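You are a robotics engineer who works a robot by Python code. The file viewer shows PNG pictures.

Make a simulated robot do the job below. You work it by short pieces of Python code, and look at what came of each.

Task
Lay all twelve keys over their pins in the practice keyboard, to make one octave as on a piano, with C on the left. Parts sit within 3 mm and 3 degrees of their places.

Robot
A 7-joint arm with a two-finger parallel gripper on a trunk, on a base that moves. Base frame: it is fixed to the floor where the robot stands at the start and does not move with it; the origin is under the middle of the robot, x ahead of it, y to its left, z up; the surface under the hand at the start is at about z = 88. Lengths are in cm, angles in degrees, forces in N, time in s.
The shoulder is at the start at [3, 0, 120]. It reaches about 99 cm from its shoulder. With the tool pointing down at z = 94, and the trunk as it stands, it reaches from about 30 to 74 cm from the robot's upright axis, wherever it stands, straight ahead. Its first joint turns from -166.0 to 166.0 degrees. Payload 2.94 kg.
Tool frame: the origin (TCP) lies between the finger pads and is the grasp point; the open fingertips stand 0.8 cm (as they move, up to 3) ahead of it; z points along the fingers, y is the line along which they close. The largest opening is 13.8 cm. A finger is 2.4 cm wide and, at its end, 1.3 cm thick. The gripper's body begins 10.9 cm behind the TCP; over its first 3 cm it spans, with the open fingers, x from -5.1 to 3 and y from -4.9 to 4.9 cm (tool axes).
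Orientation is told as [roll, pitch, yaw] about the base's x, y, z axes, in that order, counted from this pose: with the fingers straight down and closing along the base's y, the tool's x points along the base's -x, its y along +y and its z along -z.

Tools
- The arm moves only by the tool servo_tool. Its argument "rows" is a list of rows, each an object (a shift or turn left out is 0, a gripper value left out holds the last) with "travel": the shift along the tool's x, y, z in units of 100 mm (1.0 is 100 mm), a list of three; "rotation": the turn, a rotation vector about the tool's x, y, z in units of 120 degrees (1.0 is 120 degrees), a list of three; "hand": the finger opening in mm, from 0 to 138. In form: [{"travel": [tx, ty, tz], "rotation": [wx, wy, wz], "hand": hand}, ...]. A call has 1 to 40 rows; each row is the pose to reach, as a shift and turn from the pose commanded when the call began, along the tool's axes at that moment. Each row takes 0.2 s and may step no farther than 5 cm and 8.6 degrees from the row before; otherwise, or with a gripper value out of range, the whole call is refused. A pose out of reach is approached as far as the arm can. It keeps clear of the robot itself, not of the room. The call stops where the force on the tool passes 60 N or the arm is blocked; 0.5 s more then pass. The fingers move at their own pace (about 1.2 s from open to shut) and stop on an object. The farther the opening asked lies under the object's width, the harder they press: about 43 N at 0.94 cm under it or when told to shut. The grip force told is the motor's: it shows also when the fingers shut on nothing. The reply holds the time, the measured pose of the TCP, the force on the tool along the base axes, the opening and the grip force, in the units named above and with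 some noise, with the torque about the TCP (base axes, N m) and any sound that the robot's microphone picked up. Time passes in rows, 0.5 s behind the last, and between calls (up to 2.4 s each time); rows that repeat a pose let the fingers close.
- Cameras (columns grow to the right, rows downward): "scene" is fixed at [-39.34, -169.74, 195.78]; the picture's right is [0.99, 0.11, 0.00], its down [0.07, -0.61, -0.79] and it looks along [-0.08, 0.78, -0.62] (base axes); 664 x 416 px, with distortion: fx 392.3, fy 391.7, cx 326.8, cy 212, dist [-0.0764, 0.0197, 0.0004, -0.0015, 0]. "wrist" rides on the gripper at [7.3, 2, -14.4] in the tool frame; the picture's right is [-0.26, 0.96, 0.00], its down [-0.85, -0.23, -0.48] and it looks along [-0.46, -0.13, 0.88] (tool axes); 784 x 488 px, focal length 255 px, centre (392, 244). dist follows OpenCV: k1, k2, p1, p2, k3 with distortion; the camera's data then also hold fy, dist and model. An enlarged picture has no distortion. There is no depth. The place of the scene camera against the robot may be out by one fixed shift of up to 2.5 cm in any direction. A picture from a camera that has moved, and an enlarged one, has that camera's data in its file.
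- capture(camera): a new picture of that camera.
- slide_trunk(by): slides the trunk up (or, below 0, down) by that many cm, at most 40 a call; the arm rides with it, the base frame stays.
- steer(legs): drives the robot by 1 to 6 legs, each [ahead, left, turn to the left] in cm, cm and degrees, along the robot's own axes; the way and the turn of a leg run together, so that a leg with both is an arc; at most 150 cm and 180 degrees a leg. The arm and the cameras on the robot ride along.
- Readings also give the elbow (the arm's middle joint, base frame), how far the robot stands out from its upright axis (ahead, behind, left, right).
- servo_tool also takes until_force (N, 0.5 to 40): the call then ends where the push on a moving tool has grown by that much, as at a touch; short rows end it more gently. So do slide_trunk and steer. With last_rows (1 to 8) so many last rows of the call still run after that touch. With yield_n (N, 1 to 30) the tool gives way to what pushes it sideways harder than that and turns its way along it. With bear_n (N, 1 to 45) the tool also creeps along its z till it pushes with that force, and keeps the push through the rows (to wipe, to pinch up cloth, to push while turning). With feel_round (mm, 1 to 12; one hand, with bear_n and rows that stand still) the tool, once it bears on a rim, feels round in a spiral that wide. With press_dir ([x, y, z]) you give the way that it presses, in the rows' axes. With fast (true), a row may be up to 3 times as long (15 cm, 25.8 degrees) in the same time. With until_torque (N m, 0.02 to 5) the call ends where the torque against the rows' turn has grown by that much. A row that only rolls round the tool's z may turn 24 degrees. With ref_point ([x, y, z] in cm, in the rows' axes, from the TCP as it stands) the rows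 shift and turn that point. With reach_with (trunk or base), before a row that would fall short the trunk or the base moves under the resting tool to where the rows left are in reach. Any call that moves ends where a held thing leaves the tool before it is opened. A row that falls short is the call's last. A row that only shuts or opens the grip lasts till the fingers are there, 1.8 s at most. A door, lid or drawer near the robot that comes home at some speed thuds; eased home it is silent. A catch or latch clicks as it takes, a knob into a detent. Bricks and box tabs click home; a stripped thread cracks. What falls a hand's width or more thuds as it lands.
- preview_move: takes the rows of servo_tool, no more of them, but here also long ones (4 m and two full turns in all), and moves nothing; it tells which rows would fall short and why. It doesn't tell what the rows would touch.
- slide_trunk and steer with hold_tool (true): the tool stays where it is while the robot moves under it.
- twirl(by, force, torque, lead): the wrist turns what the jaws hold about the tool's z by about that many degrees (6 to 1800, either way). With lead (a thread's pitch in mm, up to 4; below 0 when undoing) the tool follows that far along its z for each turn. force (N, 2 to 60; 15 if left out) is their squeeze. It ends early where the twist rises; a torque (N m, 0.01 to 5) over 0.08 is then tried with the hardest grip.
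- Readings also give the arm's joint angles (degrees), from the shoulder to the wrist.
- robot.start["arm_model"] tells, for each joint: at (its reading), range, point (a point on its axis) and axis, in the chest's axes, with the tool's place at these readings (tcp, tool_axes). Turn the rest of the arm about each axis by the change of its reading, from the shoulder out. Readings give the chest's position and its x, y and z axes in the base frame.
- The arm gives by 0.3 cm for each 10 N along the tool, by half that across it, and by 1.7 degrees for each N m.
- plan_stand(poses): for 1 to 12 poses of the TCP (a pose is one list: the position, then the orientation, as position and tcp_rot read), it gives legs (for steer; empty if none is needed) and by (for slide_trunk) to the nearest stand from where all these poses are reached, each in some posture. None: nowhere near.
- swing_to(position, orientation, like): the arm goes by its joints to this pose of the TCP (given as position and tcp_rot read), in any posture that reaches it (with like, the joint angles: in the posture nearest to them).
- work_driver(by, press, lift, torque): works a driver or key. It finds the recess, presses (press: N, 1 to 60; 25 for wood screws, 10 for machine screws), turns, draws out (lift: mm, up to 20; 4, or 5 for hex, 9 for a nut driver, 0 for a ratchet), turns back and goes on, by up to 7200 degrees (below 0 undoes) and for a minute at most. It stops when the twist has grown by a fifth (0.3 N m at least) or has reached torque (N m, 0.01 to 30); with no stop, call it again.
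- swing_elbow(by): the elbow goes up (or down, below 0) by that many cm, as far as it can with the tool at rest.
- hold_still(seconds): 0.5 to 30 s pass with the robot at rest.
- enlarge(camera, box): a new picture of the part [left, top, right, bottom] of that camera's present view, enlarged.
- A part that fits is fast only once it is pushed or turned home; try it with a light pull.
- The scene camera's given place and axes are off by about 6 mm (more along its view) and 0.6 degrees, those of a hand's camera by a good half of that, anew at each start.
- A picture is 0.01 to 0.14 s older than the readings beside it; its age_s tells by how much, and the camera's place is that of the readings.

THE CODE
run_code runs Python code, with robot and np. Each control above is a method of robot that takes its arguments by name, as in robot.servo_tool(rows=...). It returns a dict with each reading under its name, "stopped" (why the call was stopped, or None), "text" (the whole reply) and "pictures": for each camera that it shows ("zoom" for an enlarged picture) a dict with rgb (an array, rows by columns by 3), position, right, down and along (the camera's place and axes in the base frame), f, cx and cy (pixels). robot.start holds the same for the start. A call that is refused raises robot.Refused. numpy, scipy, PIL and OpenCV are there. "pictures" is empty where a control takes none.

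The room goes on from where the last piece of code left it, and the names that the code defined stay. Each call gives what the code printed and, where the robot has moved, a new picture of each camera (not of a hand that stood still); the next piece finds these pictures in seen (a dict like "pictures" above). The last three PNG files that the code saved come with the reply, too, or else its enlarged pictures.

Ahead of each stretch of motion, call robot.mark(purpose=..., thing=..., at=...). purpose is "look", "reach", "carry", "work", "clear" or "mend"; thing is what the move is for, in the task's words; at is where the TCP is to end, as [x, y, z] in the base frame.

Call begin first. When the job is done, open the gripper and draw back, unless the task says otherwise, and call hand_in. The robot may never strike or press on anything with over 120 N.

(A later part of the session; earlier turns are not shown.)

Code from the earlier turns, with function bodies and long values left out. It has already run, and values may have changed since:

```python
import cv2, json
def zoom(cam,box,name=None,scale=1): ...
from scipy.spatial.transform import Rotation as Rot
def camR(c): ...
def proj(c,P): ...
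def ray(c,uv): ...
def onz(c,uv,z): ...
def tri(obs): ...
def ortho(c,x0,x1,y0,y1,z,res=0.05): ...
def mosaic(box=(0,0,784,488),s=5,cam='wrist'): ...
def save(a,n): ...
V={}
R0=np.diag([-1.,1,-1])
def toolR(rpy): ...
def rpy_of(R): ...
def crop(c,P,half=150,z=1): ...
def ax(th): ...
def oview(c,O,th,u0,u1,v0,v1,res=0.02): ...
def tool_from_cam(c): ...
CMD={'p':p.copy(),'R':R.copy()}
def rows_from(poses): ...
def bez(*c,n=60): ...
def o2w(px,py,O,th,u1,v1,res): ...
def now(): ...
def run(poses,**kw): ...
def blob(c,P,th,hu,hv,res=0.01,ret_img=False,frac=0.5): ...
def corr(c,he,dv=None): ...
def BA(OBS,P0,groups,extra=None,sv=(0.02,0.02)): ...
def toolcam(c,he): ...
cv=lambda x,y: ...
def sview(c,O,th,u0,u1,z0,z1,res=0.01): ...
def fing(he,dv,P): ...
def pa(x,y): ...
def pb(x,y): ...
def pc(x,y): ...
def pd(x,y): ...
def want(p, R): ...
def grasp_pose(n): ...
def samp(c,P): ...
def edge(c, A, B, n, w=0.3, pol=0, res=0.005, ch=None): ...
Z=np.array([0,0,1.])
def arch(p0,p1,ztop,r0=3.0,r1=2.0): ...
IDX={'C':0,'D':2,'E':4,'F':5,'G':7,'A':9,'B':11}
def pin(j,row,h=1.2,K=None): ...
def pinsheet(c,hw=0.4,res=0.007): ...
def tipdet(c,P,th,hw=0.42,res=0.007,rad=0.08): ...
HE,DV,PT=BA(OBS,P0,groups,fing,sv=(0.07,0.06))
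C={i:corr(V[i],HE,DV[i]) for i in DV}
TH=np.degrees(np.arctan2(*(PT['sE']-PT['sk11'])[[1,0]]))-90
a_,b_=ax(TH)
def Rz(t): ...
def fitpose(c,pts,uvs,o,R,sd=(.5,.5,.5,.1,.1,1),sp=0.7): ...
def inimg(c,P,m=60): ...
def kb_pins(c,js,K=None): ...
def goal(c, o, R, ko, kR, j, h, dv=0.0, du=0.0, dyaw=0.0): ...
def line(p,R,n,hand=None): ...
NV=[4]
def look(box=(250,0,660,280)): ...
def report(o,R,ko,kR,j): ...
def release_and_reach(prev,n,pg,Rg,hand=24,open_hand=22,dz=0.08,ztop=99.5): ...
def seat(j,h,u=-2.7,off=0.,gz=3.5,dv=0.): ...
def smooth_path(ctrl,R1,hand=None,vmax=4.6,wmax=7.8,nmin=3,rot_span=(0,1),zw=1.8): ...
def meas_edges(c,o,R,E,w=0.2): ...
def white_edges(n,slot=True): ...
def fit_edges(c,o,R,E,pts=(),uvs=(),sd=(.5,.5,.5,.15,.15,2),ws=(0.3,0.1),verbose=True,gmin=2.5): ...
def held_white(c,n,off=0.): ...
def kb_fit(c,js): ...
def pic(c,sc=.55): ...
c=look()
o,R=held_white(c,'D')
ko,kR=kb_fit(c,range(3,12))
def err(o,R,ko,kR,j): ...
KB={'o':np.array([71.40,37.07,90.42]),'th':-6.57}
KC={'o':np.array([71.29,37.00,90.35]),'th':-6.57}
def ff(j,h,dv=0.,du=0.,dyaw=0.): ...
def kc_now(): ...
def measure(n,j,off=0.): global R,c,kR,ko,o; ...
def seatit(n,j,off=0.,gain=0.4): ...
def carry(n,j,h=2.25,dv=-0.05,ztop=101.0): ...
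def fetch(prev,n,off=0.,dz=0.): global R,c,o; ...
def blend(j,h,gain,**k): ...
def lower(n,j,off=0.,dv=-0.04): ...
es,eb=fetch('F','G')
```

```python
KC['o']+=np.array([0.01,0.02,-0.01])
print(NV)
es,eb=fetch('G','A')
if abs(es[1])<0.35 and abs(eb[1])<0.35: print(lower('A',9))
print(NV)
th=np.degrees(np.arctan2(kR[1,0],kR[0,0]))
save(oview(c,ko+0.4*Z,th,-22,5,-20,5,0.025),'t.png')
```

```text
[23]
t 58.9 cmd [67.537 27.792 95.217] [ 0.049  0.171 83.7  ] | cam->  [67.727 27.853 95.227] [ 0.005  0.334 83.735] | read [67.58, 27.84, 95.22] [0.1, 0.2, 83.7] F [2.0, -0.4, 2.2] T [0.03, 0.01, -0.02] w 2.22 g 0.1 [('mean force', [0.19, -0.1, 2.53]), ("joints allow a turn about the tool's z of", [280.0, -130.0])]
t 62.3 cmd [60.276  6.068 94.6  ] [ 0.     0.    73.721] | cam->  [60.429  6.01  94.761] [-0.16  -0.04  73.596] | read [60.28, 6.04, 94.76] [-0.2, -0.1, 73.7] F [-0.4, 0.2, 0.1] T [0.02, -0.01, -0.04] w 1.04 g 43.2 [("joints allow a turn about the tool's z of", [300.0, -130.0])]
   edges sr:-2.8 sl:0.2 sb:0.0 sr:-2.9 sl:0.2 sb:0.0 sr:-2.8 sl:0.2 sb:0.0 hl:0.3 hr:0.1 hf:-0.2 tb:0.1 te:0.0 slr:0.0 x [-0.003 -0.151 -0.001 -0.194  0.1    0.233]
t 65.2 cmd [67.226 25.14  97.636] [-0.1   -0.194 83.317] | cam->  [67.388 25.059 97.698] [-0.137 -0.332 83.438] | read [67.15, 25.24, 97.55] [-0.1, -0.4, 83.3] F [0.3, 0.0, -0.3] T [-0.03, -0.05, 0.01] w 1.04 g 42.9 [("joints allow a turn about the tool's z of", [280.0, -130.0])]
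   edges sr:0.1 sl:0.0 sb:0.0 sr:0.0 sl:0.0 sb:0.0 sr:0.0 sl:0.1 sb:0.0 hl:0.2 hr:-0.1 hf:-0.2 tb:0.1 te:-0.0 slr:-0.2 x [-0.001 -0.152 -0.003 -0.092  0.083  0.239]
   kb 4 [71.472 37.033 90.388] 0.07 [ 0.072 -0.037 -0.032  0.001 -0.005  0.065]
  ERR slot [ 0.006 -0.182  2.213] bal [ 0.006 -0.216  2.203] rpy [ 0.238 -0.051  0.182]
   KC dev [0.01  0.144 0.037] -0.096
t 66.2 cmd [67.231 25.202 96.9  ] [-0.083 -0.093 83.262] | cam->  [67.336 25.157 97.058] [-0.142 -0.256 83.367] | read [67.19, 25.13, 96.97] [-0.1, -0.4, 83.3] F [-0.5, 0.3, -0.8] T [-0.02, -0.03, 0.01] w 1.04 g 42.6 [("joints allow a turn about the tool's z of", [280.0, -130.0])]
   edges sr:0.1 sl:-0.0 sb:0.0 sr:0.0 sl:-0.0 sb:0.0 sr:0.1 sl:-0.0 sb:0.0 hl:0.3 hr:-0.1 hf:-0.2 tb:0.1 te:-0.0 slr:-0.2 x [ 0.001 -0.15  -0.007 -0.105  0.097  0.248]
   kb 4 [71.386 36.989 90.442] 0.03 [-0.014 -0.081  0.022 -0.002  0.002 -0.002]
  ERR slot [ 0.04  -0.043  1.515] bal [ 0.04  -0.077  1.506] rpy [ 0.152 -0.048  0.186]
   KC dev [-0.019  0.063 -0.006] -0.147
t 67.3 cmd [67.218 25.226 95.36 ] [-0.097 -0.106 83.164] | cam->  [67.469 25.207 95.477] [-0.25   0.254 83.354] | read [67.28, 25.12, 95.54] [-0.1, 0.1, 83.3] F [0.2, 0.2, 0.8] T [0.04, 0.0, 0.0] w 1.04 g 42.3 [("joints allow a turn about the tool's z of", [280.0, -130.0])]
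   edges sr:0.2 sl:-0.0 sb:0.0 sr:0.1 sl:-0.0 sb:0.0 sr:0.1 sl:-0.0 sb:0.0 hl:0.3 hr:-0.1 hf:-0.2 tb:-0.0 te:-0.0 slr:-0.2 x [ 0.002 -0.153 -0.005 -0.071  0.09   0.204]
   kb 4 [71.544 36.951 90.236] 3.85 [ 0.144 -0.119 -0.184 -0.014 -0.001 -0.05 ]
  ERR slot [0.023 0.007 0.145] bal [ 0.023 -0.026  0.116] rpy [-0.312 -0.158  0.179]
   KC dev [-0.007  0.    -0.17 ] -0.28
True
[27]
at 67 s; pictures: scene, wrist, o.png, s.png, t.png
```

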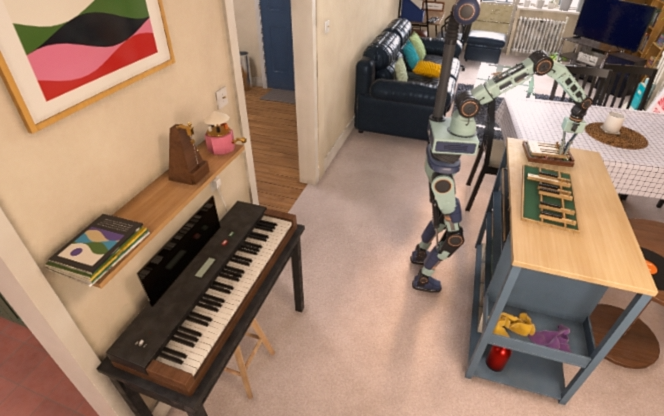

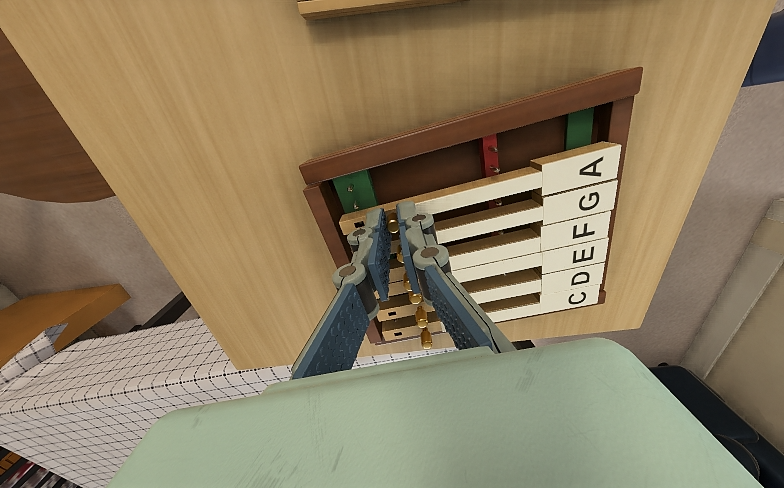

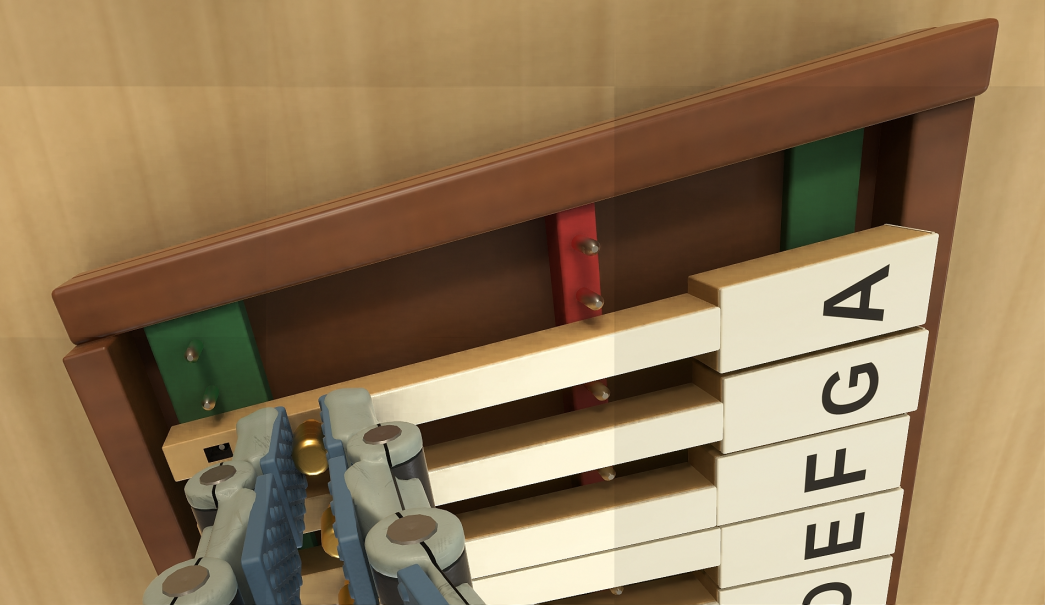

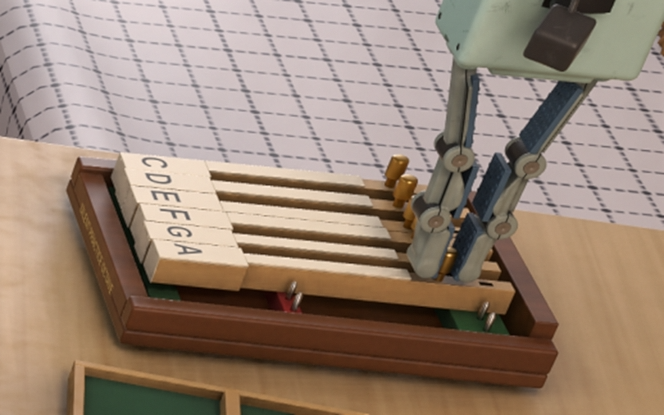

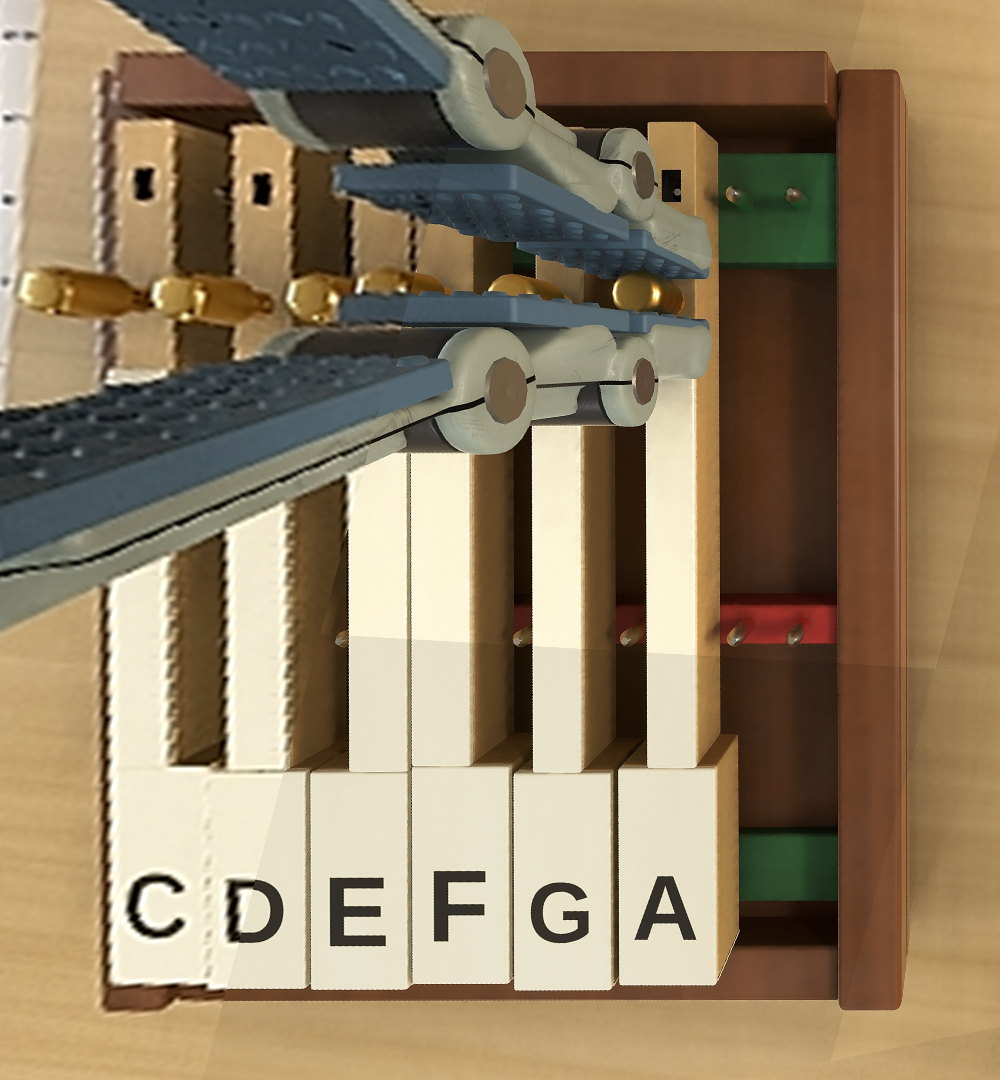

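```python
def frame_edges(q):
    E=[]
    for u0,u1 in((-1.5,0.3),(-8,-4),(-15,-12.5),(-17.2,-16.2)):
        E.append(('ci',(u0,q['ci'][0],q['ci'][1]),(u1,q['ci'][0],q['ci'][1]),(0,1,0),-1,(1,0,0)))
    E.append(('cr',(q['cr'][0],-17.1,q['cr'][1]),(q['cr'][0],-16.3,q['cr'][1]),(1,0,0),1,(0,1,0)))
    E.append(('cf',(q['cf'][0],-17.1,q['cf'][1]),(q['cf'][0],-16.3,q['cf'][1]),(1,0,0),-1,(0,1,0)))
    E.append(('bw',(q['bw'][0],-15.3,q['bw'][1]),(q['bw'][0],-13.8,q['bw'][1]),(1,0,0),1,(0,1,0)))
    return E
FQ={'ci':[-15.95,.4],'cr':[3.275,.4],'cf':[-20.225,.4],'bw':[3.275,1.8]}
for i in (17,18,19,21,22,23,25,26):
    cc=corr(V[i],HE);j=5 if i<20 else 7 if i<24 else 9
    k1,k2=kb_fit(cc,range(j+1,12))
    print(i,k2.T@(cc['position']-k1),' '.join(f'{m[0]}:{m[4]:.3f}({m[5]:.0f})' for m in meas_edges(cc,k1,k2,frame_edges(FQ),0.25)))
```

```text
kb 12 [71.301 36.934 90.382] 0.06 [-0.099 -0.136 -0.038  0.004 -0.01  -0.015]
17 [ -4.406 -14.767  21.731] ci:0.054(7) ci:0.098(4) ci:0.098(4) ci:0.094(7) cr:-0.037(10) cf:0.039(3) bw:-0.158(9)
   kb 12 [71.522 37.034 90.304] 0.08 [ 0.122 -0.036 -0.116  0.017 -0.005 -0.022]
18 [ -4.578 -14.853  20.972] ci:0.054(7) ci:0.097(4) ci:0.098(4) ci:0.094(8) cr:-0.041(10) cf:0.046(2) bw:-0.169(9)
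   kb 10 [71.403 37.056 90.359] 0.13 [ 0.003 -0.014 -0.061  0.007 -0.021 -0.015]
19 [ -4.412 -14.789  19.586] ci:0.055(7) ci:0.105(4) ci:0.105(5) ci:0.101(9) cr:-0.041(10) cf:-0.245(-0) bw:-0.177(10)
   kb 8 [71.362 37.139 90.39 ] 0.08 [-0.038  0.069 -0.03   0.005 -0.001 -0.014]
21 [ -4.522 -17.118  21.694] ci:0.021(8) ci:0.022(7) ci:0.023(6) ci:0.024(9) cr:-0.042(10) cf:0.043(12) bw:-0.163(10)
   kb 8 [71.567 37.111 90.378] 0.1 [ 0.167  0.041 -0.042  0.01  -0.006 -0.021]
22 [ -4.47  -16.871  21.047] ci:0.022(7) ci:0.025(7) ci:0.028(5) ci:0.028(9) cr:-0.041(9) cf:0.051(12) bw:-0.166(9)
   kb 6 [71.382 37.129 90.557] 0.12 [-0.018  0.059  0.137 -0.004 -0.003  0.039]
23 [ -4.437 -16.752  19.494] ci:0.023(7) ci:0.025(8) ci:0.026(6) ci:0.026(9) cr:-0.038(9) cf:0.080(12) bw:-0.175(9)
   kb 4 [71.472 37.033 90.388] 0.07 [ 0.072 -0.037 -0.032  0.001 -0.005  0.065]
25 [ -4.526 -19.744  21.735] ci:-0.005(6) ci:-0.002(4) ci:0.002(4) ci:0.002(8) cr:-0.039(9) cf:0.047(12) bw:-0.160(9)
   kb 4 [71.386 36.989 90.442] 0.03 [-0.014 -0.081  0.022 -0.002  0.002 -0.002]
26 [ -4.498 -19.584  21.05 ] ci:-0.004(6) ci:-0.001(5) ci:0.000(5) ci:0.001(8) cr:-0.038(9) cf:0.055(13) bw:-0.164(9)
at 67 s; pictures: none, as the robot has not moved
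```

```python
FQ={'ci':[-15.915,.2],'cr':[3.30,.23],'cf':[-20.29,.23],'bw':[3.3,1.33]}
def kb_fit(c,js):
    pts,uvs=kb_pins(c,list(js)+[8,10] if len(js)==0 else js)
    return fit_edges(c,KB['o'],Rz(KB['th']),frame_edges(FQ),pts,uvs,sd=(.15,.15,.12,.06,.06,.1))
for i in (25,26,27): print(kb_fit(corr(V[i],HE),[])[0])
KC['o']+=np.array([0.0,0.02,-0.02]);KC['th']-=0.04
es,eb=fetch('A','B',dz=0.1)
```

```text
edges ci:0.1 ci:0.0 ci:-0.0 ci:0.1 cr:0.0 cf:-0.1 bw:-0.2 x [ 0.08  -0.033 -0.031 -0.003  0.017  0.04 ]
[71.476 37.028 90.389]
   edges ci:0.1 ci:0.0 ci:-0.1 ci:0.0 cr:0.1 cf:-0.1 bw:-0.2 x [-0.004 -0.085  0.023 -0.006  0.019 -0.011]
[71.387 36.986 90.443]
   edges ci:-0.2 ci:-0.2 ci:-0.0 ci:0.0 cr:0.1 cf:-0.1 bw:-0.4 x [ 0.124 -0.072 -0.073  0.006  0.02   0.066]
[71.515 36.984 90.347]
t 68.1 cmd [67.218 25.226 95.26 ] [-0.097 -0.106 83.164] | cam->  [67.481 25.317 95.398] [-0.21   0.071 83.224] | read [67.17, 25.21, 95.35] [-0.1, 0.1, 83.3] F [-0.1, -0.4, -0.4] T [-0.01, 0.0, 0.0] w 2.15 g 0.0 [("joints allow a turn about the tool's z of", [280.0, -130.0])]
t 71.7 cmd [58.088 -1.437 94.6  ] [ 0.     0.    73.721] | cam->  [58.312 -1.702 94.623] [-0.269  0.212 73.551] | read [58.32, -1.61, 94.62] [-0.3, 0.1, 73.4] F [-0.5, 0.4, -0.9] T [0.01, -0.03, 0.01] w 1.02 g 42.6 [("joints allow a turn about the tool's z of", [310.0, -120.0])]
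   edges sr:0.1 sl:0.1 sb:-0.1 sr:0.0 sl:0.1 sb:-0.1 sr:0.0 sl:0.1 sb:-0.1 hl:0.2 hr:-0.2 hf:-0.4 tb:0.1 te:-0.0 slr:-0.1 x [-0.003 -0.026  0.042  0.032  0.249  0.228]
t 74.9 cmd [66.888 22.384 97.566] [-0.249  0.031 83.282] | cam->  [67.012 22.272 97.763] [-0.572  0.215 83.261] | read [66.74, 22.39, 97.65] [-0.4, 0.1, 83.4] F [-0.1, 0.8, -0.6] T [0.04, -0.08, -0.01] w 1.02 g 42.3 [("joints allow a turn about the tool's z of", [290.0, -130.0])]
   edges sr:0.0 sl:0.1 sb:-0.0 sr:0.1 sl:0.0 sb:-0.0 sr:0.1 sl:0.0 sb:-0.0 hl:0.2 hr:-0.1 hf:-0.3 tb:0.0 te:-0.0 slr:-0.2 x [-0.003 -0.025  0.044 -0.011  0.212  0.233]
   edges ci:-0.1 ci:-0.1 ci:-0.0 ci:0.0 cr:0.3 cf:-0.0 bw:-0.0 x [ 0.137 -0.163  0.051 -0.011  0.013 -0.01 ]
  ERR slot [-0.071 -0.086  2.262] bal [-0.071 -0.101  2.192] rpy [-0.217 -0.371  0.076]
   KC dev [0.094 0.014 0.003] 0.01
at 75 s; pictures: scene, wrist, o.png
```

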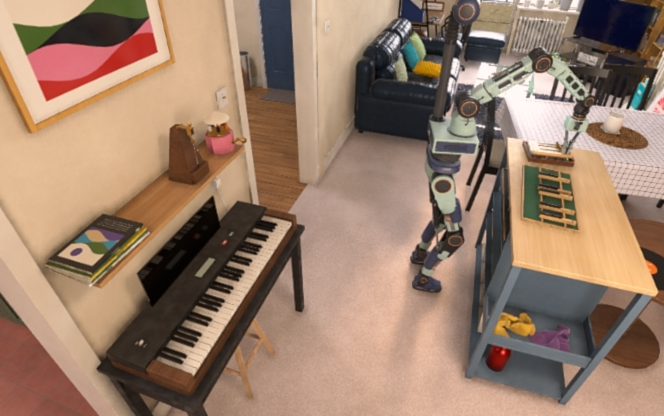

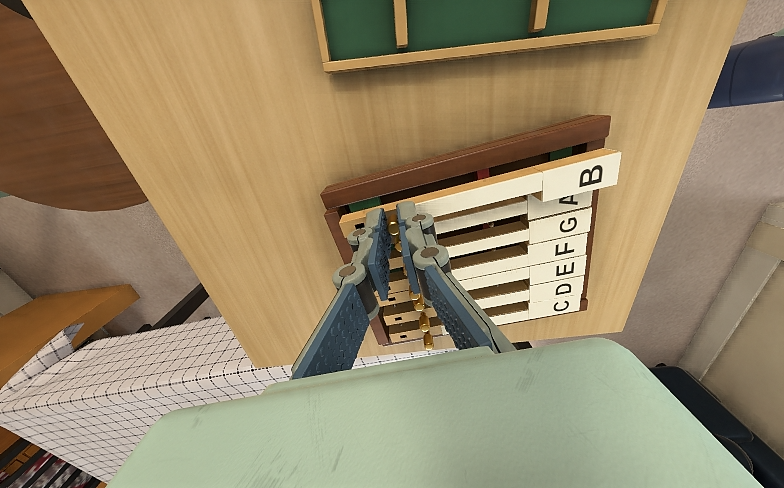

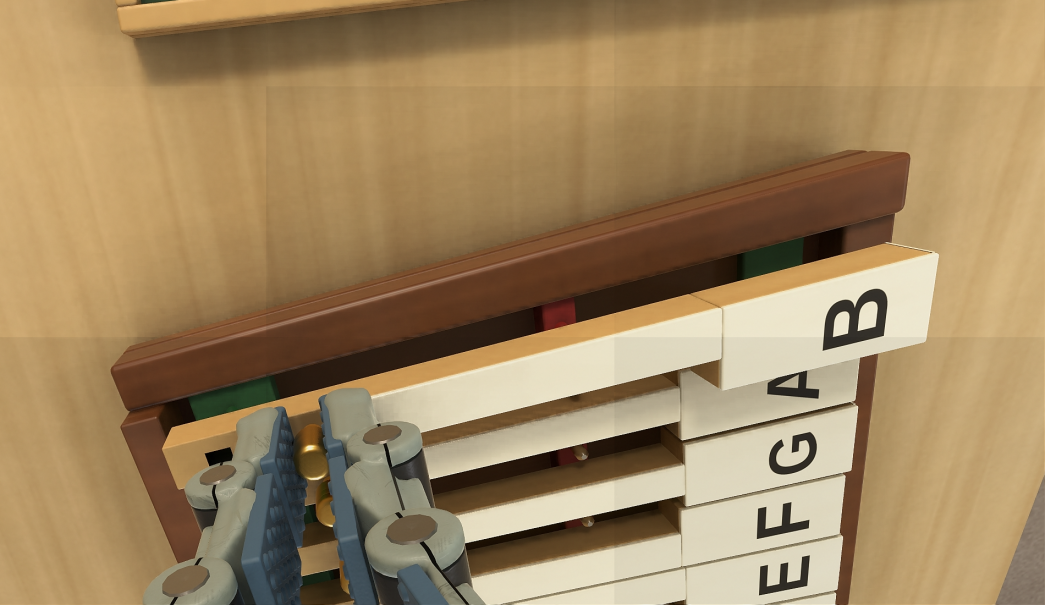

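```python
print(lower('B',11))
```

```text
t 75.9 cmd [66.919 22.395 96.818] [-0.212 -0.011 83.26 ] | cam->  [66.923 22.442 96.919] [-0.52   0.155 83.323] | read [66.95, 22.4, 96.85] [-0.4, 0.1, 83.4] F [-0.4, 0.0, -1.0] T [-0.03, -0.04, -0.01] w 1.02 g 43.2 [("joints allow a turn about the tool's z of", [290.0, -130.0])]
   edges sr:0.1 sl:-0.0 sb:-0.0 sr:0.1 sl:-0.0 sb:-0.0 sr:0.1 sl:-0.0 sb:-0.0 hl:0.2 hr:-0.1 hf:-0.3 tb:0.0 te:-0.0 slr:-0.1 x [-0.005 -0.026  0.049 -0.01   0.186  0.231]
   edges ci:-0.1 ci:-0.0 ci:0.0 ci:0.1 cr:0.1 cf:-0.0 bw:-0.2 x [-0.053 -0.023 -0.04   0.001  0.001  0.042]
  ERR slot [-0.005 -0.061  1.513] bal [-0.005 -0.076  1.451] rpy [-0.168 -0.334  0.083]
   KC dev [0.041 0.016 0.009] -0.021
t 77.0 cmd [66.92  22.439 95.285] [-0.186 -0.011 83.19 ] | cam->  [66.986 22.428 95.523] [-0.496  0.043 83.273] | read [66.99, 22.41, 95.43] [-0.4, 0.0, 83.4] F [0.0, 1.5, 2.8] T [0.08, 0.06, -0.01] w 1.02 g 42.6 [("joints allow a turn about the tool's z of", [290.0, -130.0])]
   edges sr:0.2 sl:0.0 sb:-0.1 sr:0.1 sl:-0.0 sb:-0.0 sr:-0.0 sl:0.0 sb:-0.0 hl:0.3 hr:-0.1 hf:-0.4 tb:-0.0 te:-0.0 slr:-0.1 x [-0.01  -0.032  0.046  0.034  0.455  0.154]
   edges ci:0.0 ci:0.0 ci:0.0 ci:-0.0 cr:0.1 cf:0.0 bw:-0.1 x [ 0.003 -0.044  0.065 -0.008 -0.003  0.006]
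  ERR slot [ 0.006 -0.048  0.006] bal [ 0.006 -0.047 -0.002] rpy [-0.002 -0.038 -0.008]
   KC dev [ 0.031  0.047 -0.023] -0.078
True
at 77 s; pictures: scene, wrist, o.png, s.png
```

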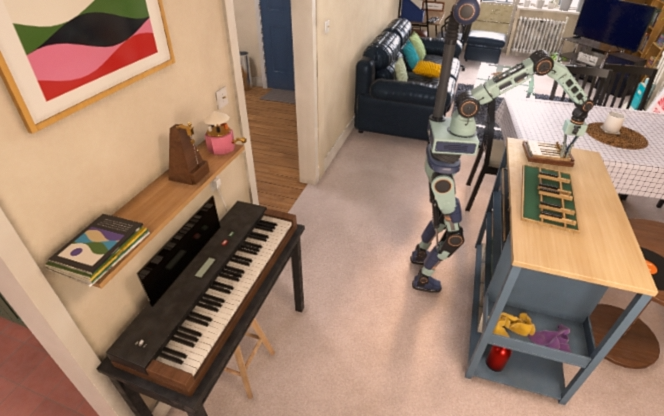

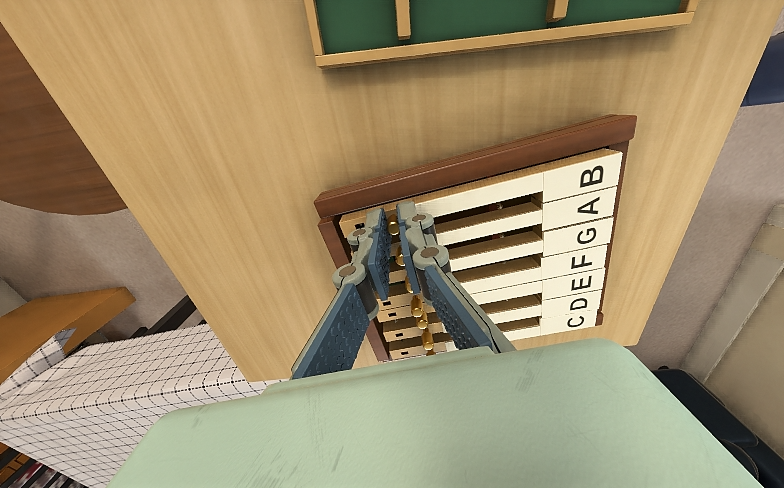

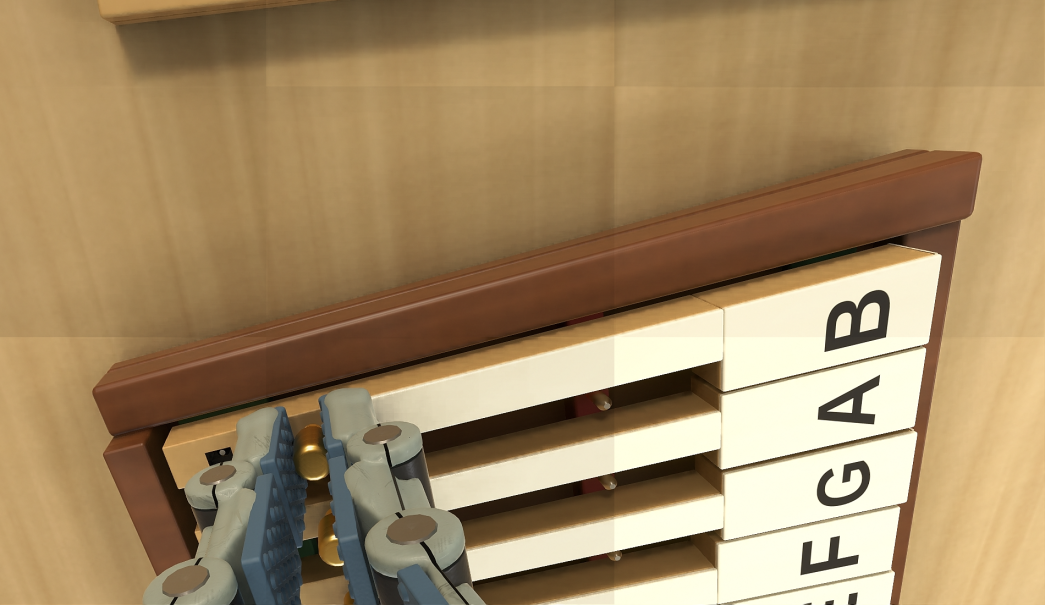

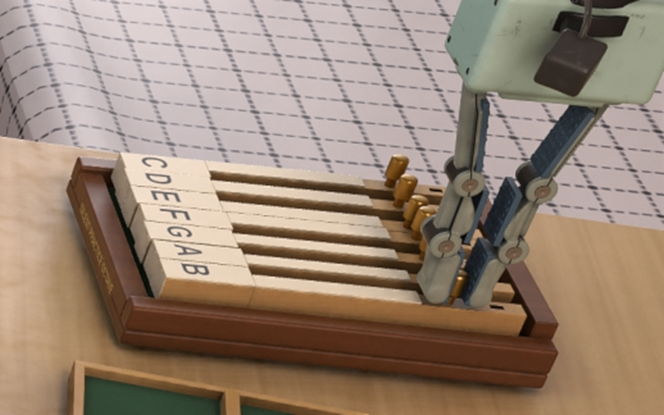

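```python
tc=toolcam(V[4],HE)
ys=np.arange(-3,3,0.01);zs_=np.arange(-2,4,0.01);ZZ,YY=np.meshgrid(zs_,ys,indexing='ij')
im=samp(tc,np.stack([np.full_like(YY,1.1),YY,ZZ],-1)).astype(np.uint8).copy()
for y in (-2,-1,0,1,2):im[::6,int((y+3)*100)]=(255,0,0)
for z in (0,1,2,3):im[int((z+2)*100),::6]=(255,0,0)
save(im,'o.png')
t=[]
for i,k in ((0,'sk2'),(2,'sk9'),(3,'sk9'),(2,'sk5')):
    for h in (0,1.3):
        t.append(oview(C[i],PT[k]+h*Z,TH,-14.5,2,-1.2,1.2,0.015))
    print(Rz(TH).T@(C[i]['position']-PT[k]))
save(np.hstack(t),'t.png')
```

```text
[-19.17    0.601  45.116]
[-4.924  0.613 22.93 ]
[-4.287  0.748 18.006]
[ -4.485 -15.173  22.931]
at 77 s; pictures: o.png, t.png
```

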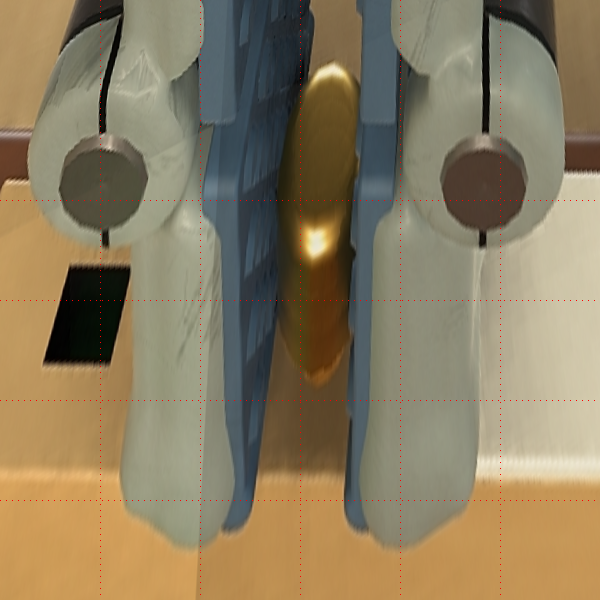

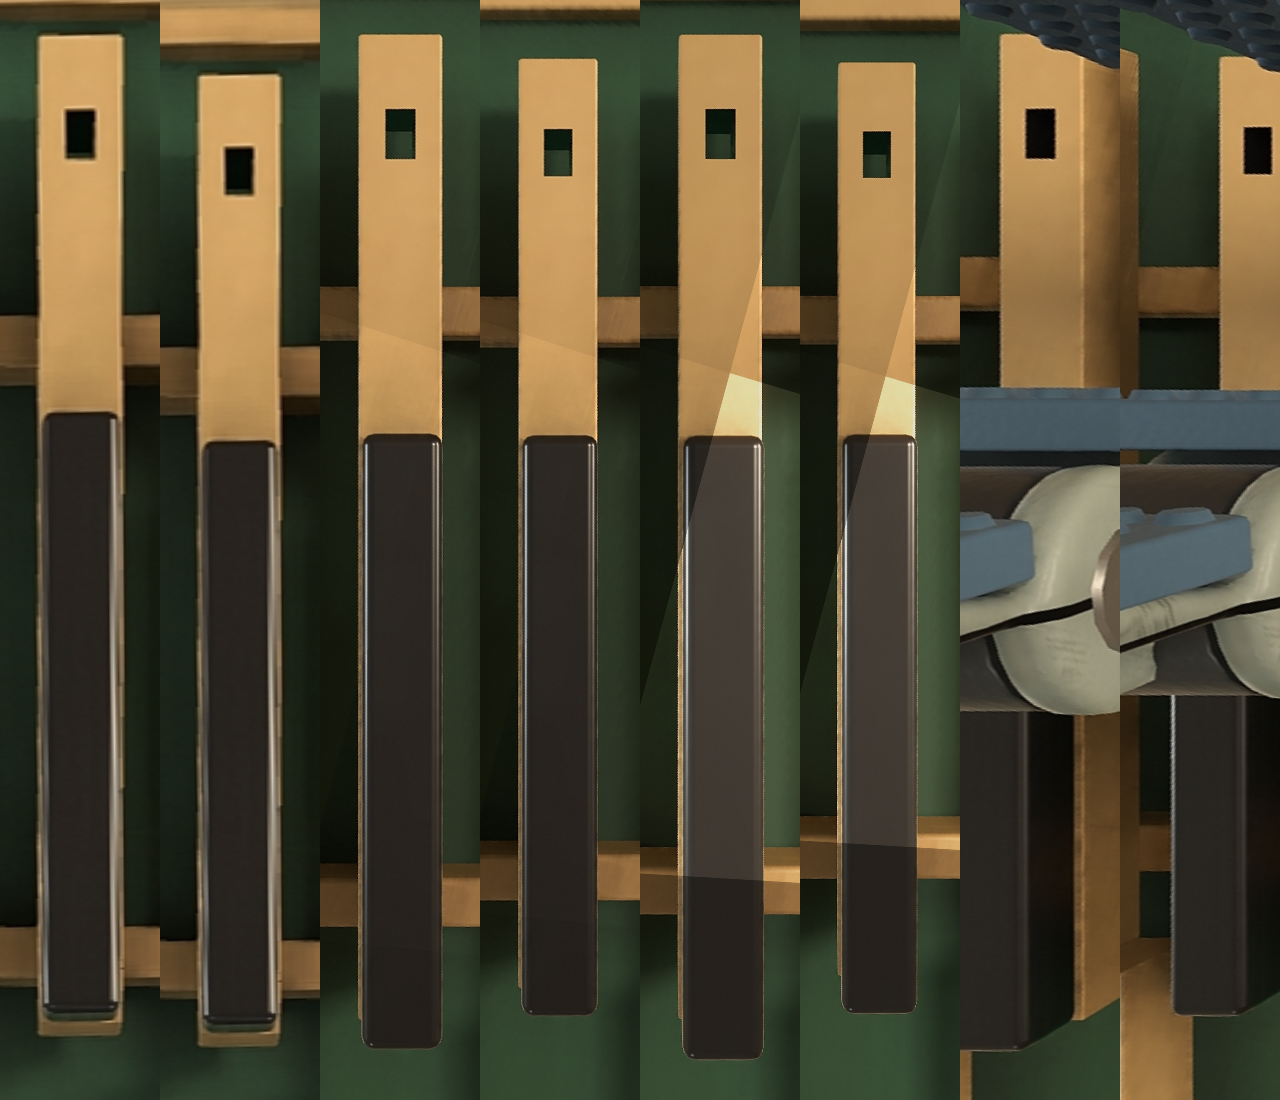

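```python
GU=-7.0
def black_grasp(k):
    p=PT['s'+k]+GU*a_;p[2]=94.58;return p,toolR([0,0,TH])
def black_edges():
    E=[]
    for u0,u1 in((-12.9,-11.8),(-11.5,-10.4),(-10.1,-9)):
        E+=[('lb',(u0,.612,-1.6),(u1,.612,-1.6),(0,1,0),0,None),('lt',(u0,.55,0.0),(u1,.55,0.0),(0,1,0),1,(1,0,0)),('rt',(u0,-.55,1.2),(u1,-.55,1.2),(0,-1,0),0,None)]
    E+=[('fb',(-13.3,-.4,-1.6),(-13.3,.4,-1.6),(-1,0,0),0,None)]
    return E
pg,Rg=black_grasp('k2')
r=release_and_reach('B key','black key for C sharp',pg,Rg,hand=24,dz=0)
c=look((200,0,620,370))
save(cv2.resize(c['rgb'][400:1850,1400:2600],None,fx=.8,fy=.8,interpolation=cv2.INTER_AREA),'o.png')
zz=zoom('scene',[515,135,585,179]);save(zz['rgb'],'s.png')
```

```text
t 77.8 cmd [66.92  22.439 95.285] [-0.186 -0.011 83.19 ] | cam->  [67.098 22.337 95.365] [-0.206  0.019 83.172] | read [66.9, 22.25, 95.3] [-0.1, 0.0, 83.2] F [0.3, -0.9, -0.8] T [-0.02, 0.03, -0.01] w 2.17 g 0.0 [('mean force', [0.08, 0.65, 1.32]), ("joints allow a turn about the tool's z of", [290.0, -130.0])]
t 83.7 cmd [55.03   3.425 94.58 ] [  0.      0.    -16.279] | cam->  [55.096  3.21  94.779] [ -0.113   0.114 -16.259] | read [55.05, 3.43, 94.66] [0.0, 0.1, -16.3] F [-0.9, 0.1, 0.3] T [0.04, 0.01, 0.05] w 1.17 g 42.7 [("joints allow a turn about the tool's z of", [220.0, -220.0])]
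at 84 s; pictures: scene, wrist, o.png, s.png
```

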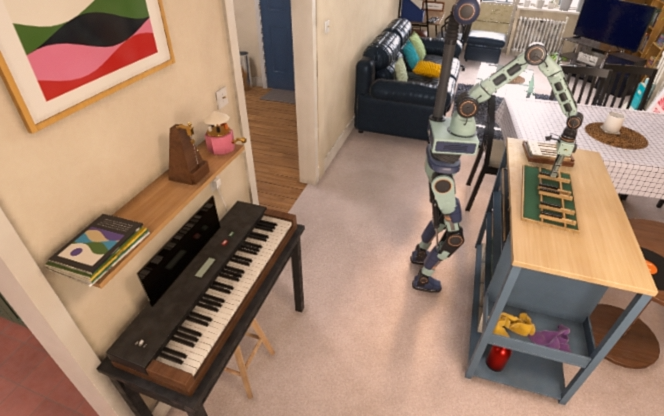

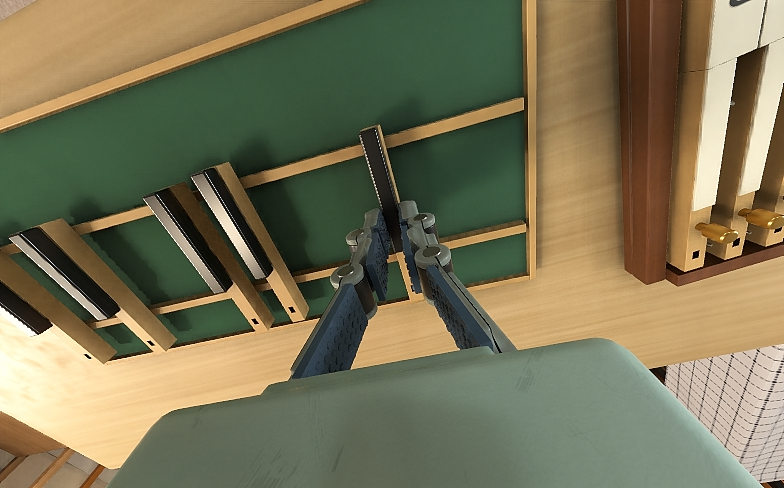

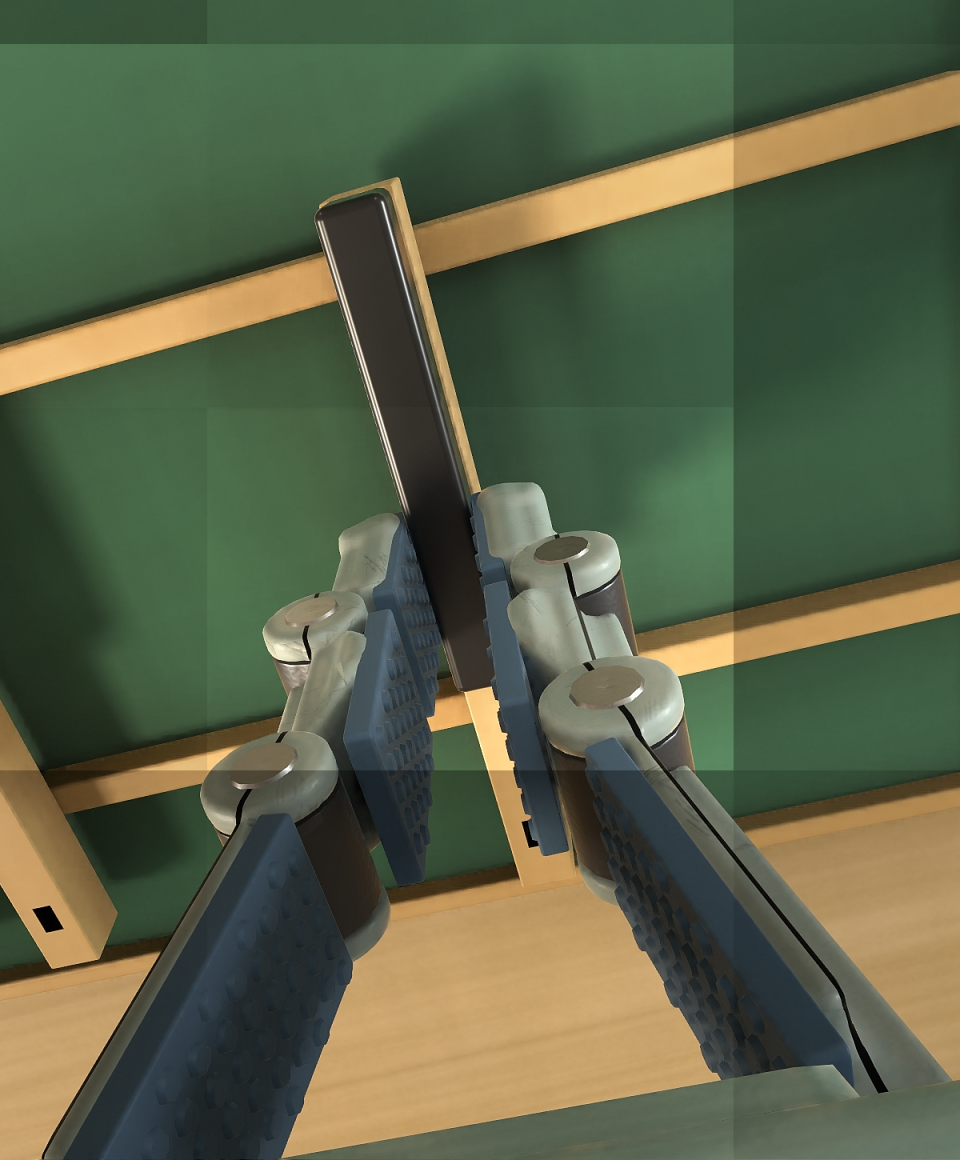

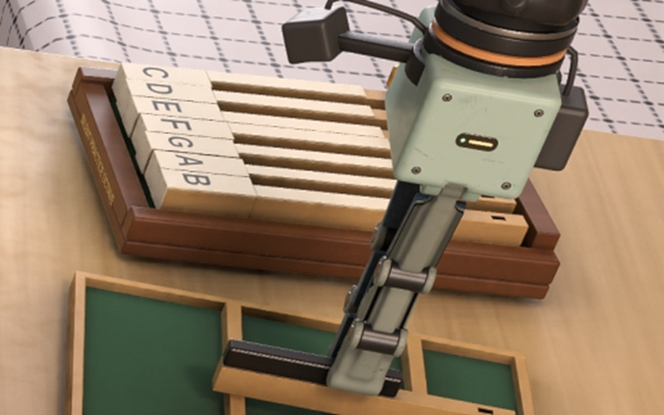

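```python
BQ={'br':-4.5,'fb':-13.29,'rt':-.55,'lt':.55}
def black_edges(all_=True):
    E=[]
    for u0,u1 in((-12.8,-11.8),(-11.5,-10.4),(-10.1,-9)):
        E+=[('lb',(u0,.612,-1.6),(u1,.612,-1.6),(0,1,0),0,None)]
        if all_:E+=[('rt',(u0,BQ['rt'],1.1),(u1,BQ['rt'],1.1),(0,-1,0),1,(0,1,0))]
    for u0,u1 in((-3.2,-2.2),(-2,-1),(-0.8,0.3)):
        E+=[('tr',(u0,-.612,0),(u1,-.612,0),(0,-1,0),0,None)]
    E+=[('fb',(BQ['fb'],-.2,-1.6),(BQ['fb'],.45,-1.6),(-1,0,0),0,None),('slr',(0,-.225,0),(.3,-.225,0),(0,-1,0),1,(1,0,0)),('sle',(.375,-.19,0),(.375,-.1,0),(1,0,0),1,(1,0,0))]
    if all_:E+=[('br',(BQ['br'],-.3,1.1),(BQ['br'],0.05,1.1),(1,0,0),1,(1,0,0))]
    return E
def held_black(c,all_=True,init=None,ws=(0.3,0.08)):
    R=c['tR']@R0.T;o=c['tp']+R@np.array([-GU,0,-3.48])
    if init is not None:o=c['tp']+c['tR']@init[0];R=c['tR']@init[1]
    return fit_edges(c,o,R,black_edges(all_),sd=(.3,.1,.2,.2,.25,.5),ws=ws)
o,R=held_black(c,False)
print(' '.join(f'{m[0]}:{m[4]:.3f}({m[5]:.0f})' for m in meas_edges(c,o,R,black_edges(),0.15)))
for k in ('sk5','sk6','sk9'):
    b=blob(c,PT[k],TH,0.9,0.6);print(k,Rz(TH).T@(b[1]-PT[k]),b[2])
print(Rz(TH).T@(o-PT['sk2']),Rot.from_matrix(R).as_euler('xyz',degrees=True))
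print('view0',' '.join(f'{m[0]}:{m[4]:.3f}({m[5]:.0f})' for m in meas_edges(C[0],PT['sk2'],Rz(TH),black_edges(),0.15)))
```

```text
edges lb:0.4 lb:-0.2 lb:-0.7 tr:0.7 tr:0.3 tr:-0.0 fb:0.0 slr:-0.7 sle:-0.0 x [-0.152  0.012  0.123  0.074  0.026 -0.366]
lb:-0.006(19) rt:-0.026(17) lb:0.003(27) rt:-0.033(20) lb:0.010(26) rt:-0.040(21) tr:0.011(32) tr:0.006(29) tr:-0.001(28) fb:-0.000(12) slr:-0.012(23) sle:-0.001(22) br:-0.015(21)
sk5 [ 0.139 -0.25   0.   ] (np.float64(0.76), np.float64(0.45), np.float64(0.3367))
sk6 [ 0.146 -0.299  0.   ] (np.float64(0.76), np.float64(0.45), np.float64(0.3356))
Traceback (most recent call last):
  File "code43", line 20, in <module>
    b=blob(c,PT[k],TH,0.9,0.6);print(k,Rz(TH).T@(b[1]-PT[k]),b[2])
                                                 ~^^^
TypeError: 'NoneType' object is not subscriptable
at 84 s; pictures: none, as the robot has not moved
```

```python
def held_black(c,all_=True,init=None,ws=(0.3,0.08)):
    R=c['tR']@R0.T;o=c['tp']+R@np.array([-GU,0,-3.42])
    if init is not None:o=c['tp']+c['tR']@init[0];R=c['tR']@init[1]
    return fit_edges(c,o,R,black_edges(all_),sd=(.3,.15,.2,3,.25,.5),ws=ws)
o,R=held_black(c,False)
print(' '.join(f'{m[0]}:{m[4]:.3f}({m[5]:.0f})' for m in meas_edges(c,o,R,black_edges(),0.15)))
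o,R=held_black(c,True)
print(Rz(TH).T@(o-PT['sk2']),Rot.from_matrix(R).as_euler('xyz',degrees=True))
for i,k in((0,'sk2'),(2,'sk9'),(3,'sk9')):
    print('view',i,' '.join(f'{m[0]}:{m[4]:.3f}({m[5]:.0f})' for m in meas_edges(C[i],PT[k],Rz(TH),black_edges(),0.15)))
```

```text
edges lb:-0.0 lb:-0.0 lb:-0.0 tr:0.1 tr:0.2 tr:0.2 fb:-0.0 slr:-0.5 sle:-0.0 x [-0.152  0.014  0.066  2.369  0.011 -0.044]
lb:0.000(19) rt:-0.134(16) lb:0.000(28) rt:-0.134(20) lb:0.000(26) rt:-0.133(20) tr:0.002(32) tr:0.003(29) tr:0.003(28) fb:0.000(12) slr:-0.008(23) sle:-0.000(22) br:-0.015(21)
   edges lb:0.6 rt:0.6 lb:-0.2 rt:-0.2 lb:-0.8 rt:-0.9 tr:1.0 tr:0.5 tr:0.0 fb:0.0 slr:-0.6 sle:0.1 br:-0.1 x [-0.155  0.014  0.062 -0.546 -0.121 -0.443]
[-0.038 -0.179  0.213] [ -0.659  -0.01  -16.701]
view 0 lb:-0.132(15) rt:-0.117(11) lb:0.032(16) rt:-0.132(11) lb:0.030(12) rt:-0.099(10) tr:0.003(14) tr:0.013(17) tr:0.023(18) fb:0.044(8) slr:-0.008(14) sle:-0.000(14) br:-0.036(14)
view 2 lb:0.028(15) rt:0.000(5) lb:0.028(20) rt:0.006(6) lb:0.027(20) rt:0.002(3) tr:0.011(20) tr:0.012(29) tr:0.014(28) fb:0.142(0) slr:-0.001(23) sle:-0.004(24) br:-0.019(16)
view 3 lb:0.024(13) rt:-0.000(5) lb:0.023(30) rt:0.005(7) lb:0.022(29) rt:0.002(5) tr:0.010(23) tr:0.012(30) tr:0.013(27) fb:-0.067(0) slr:0.001(22) sle:-0.002(23) br:-0.015(18)
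at 84 s; pictures: none, as the robot has not moved
```

```python
def black_edges(all_=True):
    E=[]
    for u0,u1 in((-12.8,-11.8),(-11.5,-10.4),(-10.1,-9)):
        E+=[('lb',(u0,.625,-1.6),(u1,.625,-1.6),(0,1,0),0,None)]
    for u0,u1 in((-3.2,-2.2),(-2,-1),(-0.8,0.3)):
        E+=[('tr',(u0,-.622,0),(u1,-.622,0),(0,-1,0),0,None)]
    E+=[('fb',(-13.3,-.2,-1.6),(-13.3,.45,-1.6),(-1,0,0),0,None),('slr',(0,-.225,0),(.3,-.225,0),(0,-1,0),1,(1,0,0)),('sle',(.375,-.19,0),(.375,-.1,0),(1,0,0),1,(1,0,0)),
        ('br',(-4.515,-.3,1.1),(-4.515,0.05,1.1),(1,0,0),1,(1,0,0))]
    return E
o,R=held_black(c)
INH=(c['tR'].T@(o-c['tp']),c['tR'].T@R)
R=R@Rot.from_euler('x',-Rot.from_matrix(R0@c['tR'].T@R).as_euler('xyz')[0]).as_matrix()   # roll is judged after the lift
r=carry('black key for C sharp',1,h=4.4,dv=0,ztop=101.8)
c=look((130,0,620,370))
save(cv2.resize(c['rgb'][0:1850,650:2700],None,fx=.6,fy=.6,interpolation=cv2.INTER_AREA),'o.png')
o,R=held_black(c,init=INH,ws=(0.12,0.06))
zz=zoom('scene',[515,125,585,169]);save(zz['rgb'],'s.png')
```

```text
edges lb:0.1 lb:-0.0 lb:-0.0 tr:0.0 tr:0.0 tr:0.0 fb:-0.0 slr:-0.0 sle:0.0 br:-0.0 x [-0.141  0.021  0.05   1.427 -0.017 -0.067]
t 87.3 cmd [64.324 36.355 99.642] [ 0.     0.016 -6.502] | cam->  [64.418 36.267 99.661] [-0.138 -0.048 -6.585] | read [64.37, 36.37, 99.66] [-0.1, 0.0, -6.7] F [-0.8, -0.7, 0.4] T [0.01, 0.01, -0.02] w 1.17 g 43.2 [("joints allow a turn about the tool's z of", [180.0, -230.0])]
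   edges lb:-0.0 lb:0.0 lb:0.0 tr:0.0 tr:0.0 tr:0.0 fb:-0.0 slr:-0.1 sle:-0.0 br:0.0 x [-0.003  0.002  0.005  0.277  0.024  0.038]
at 87 s; pictures: scene, wrist, o.png, s.png
```

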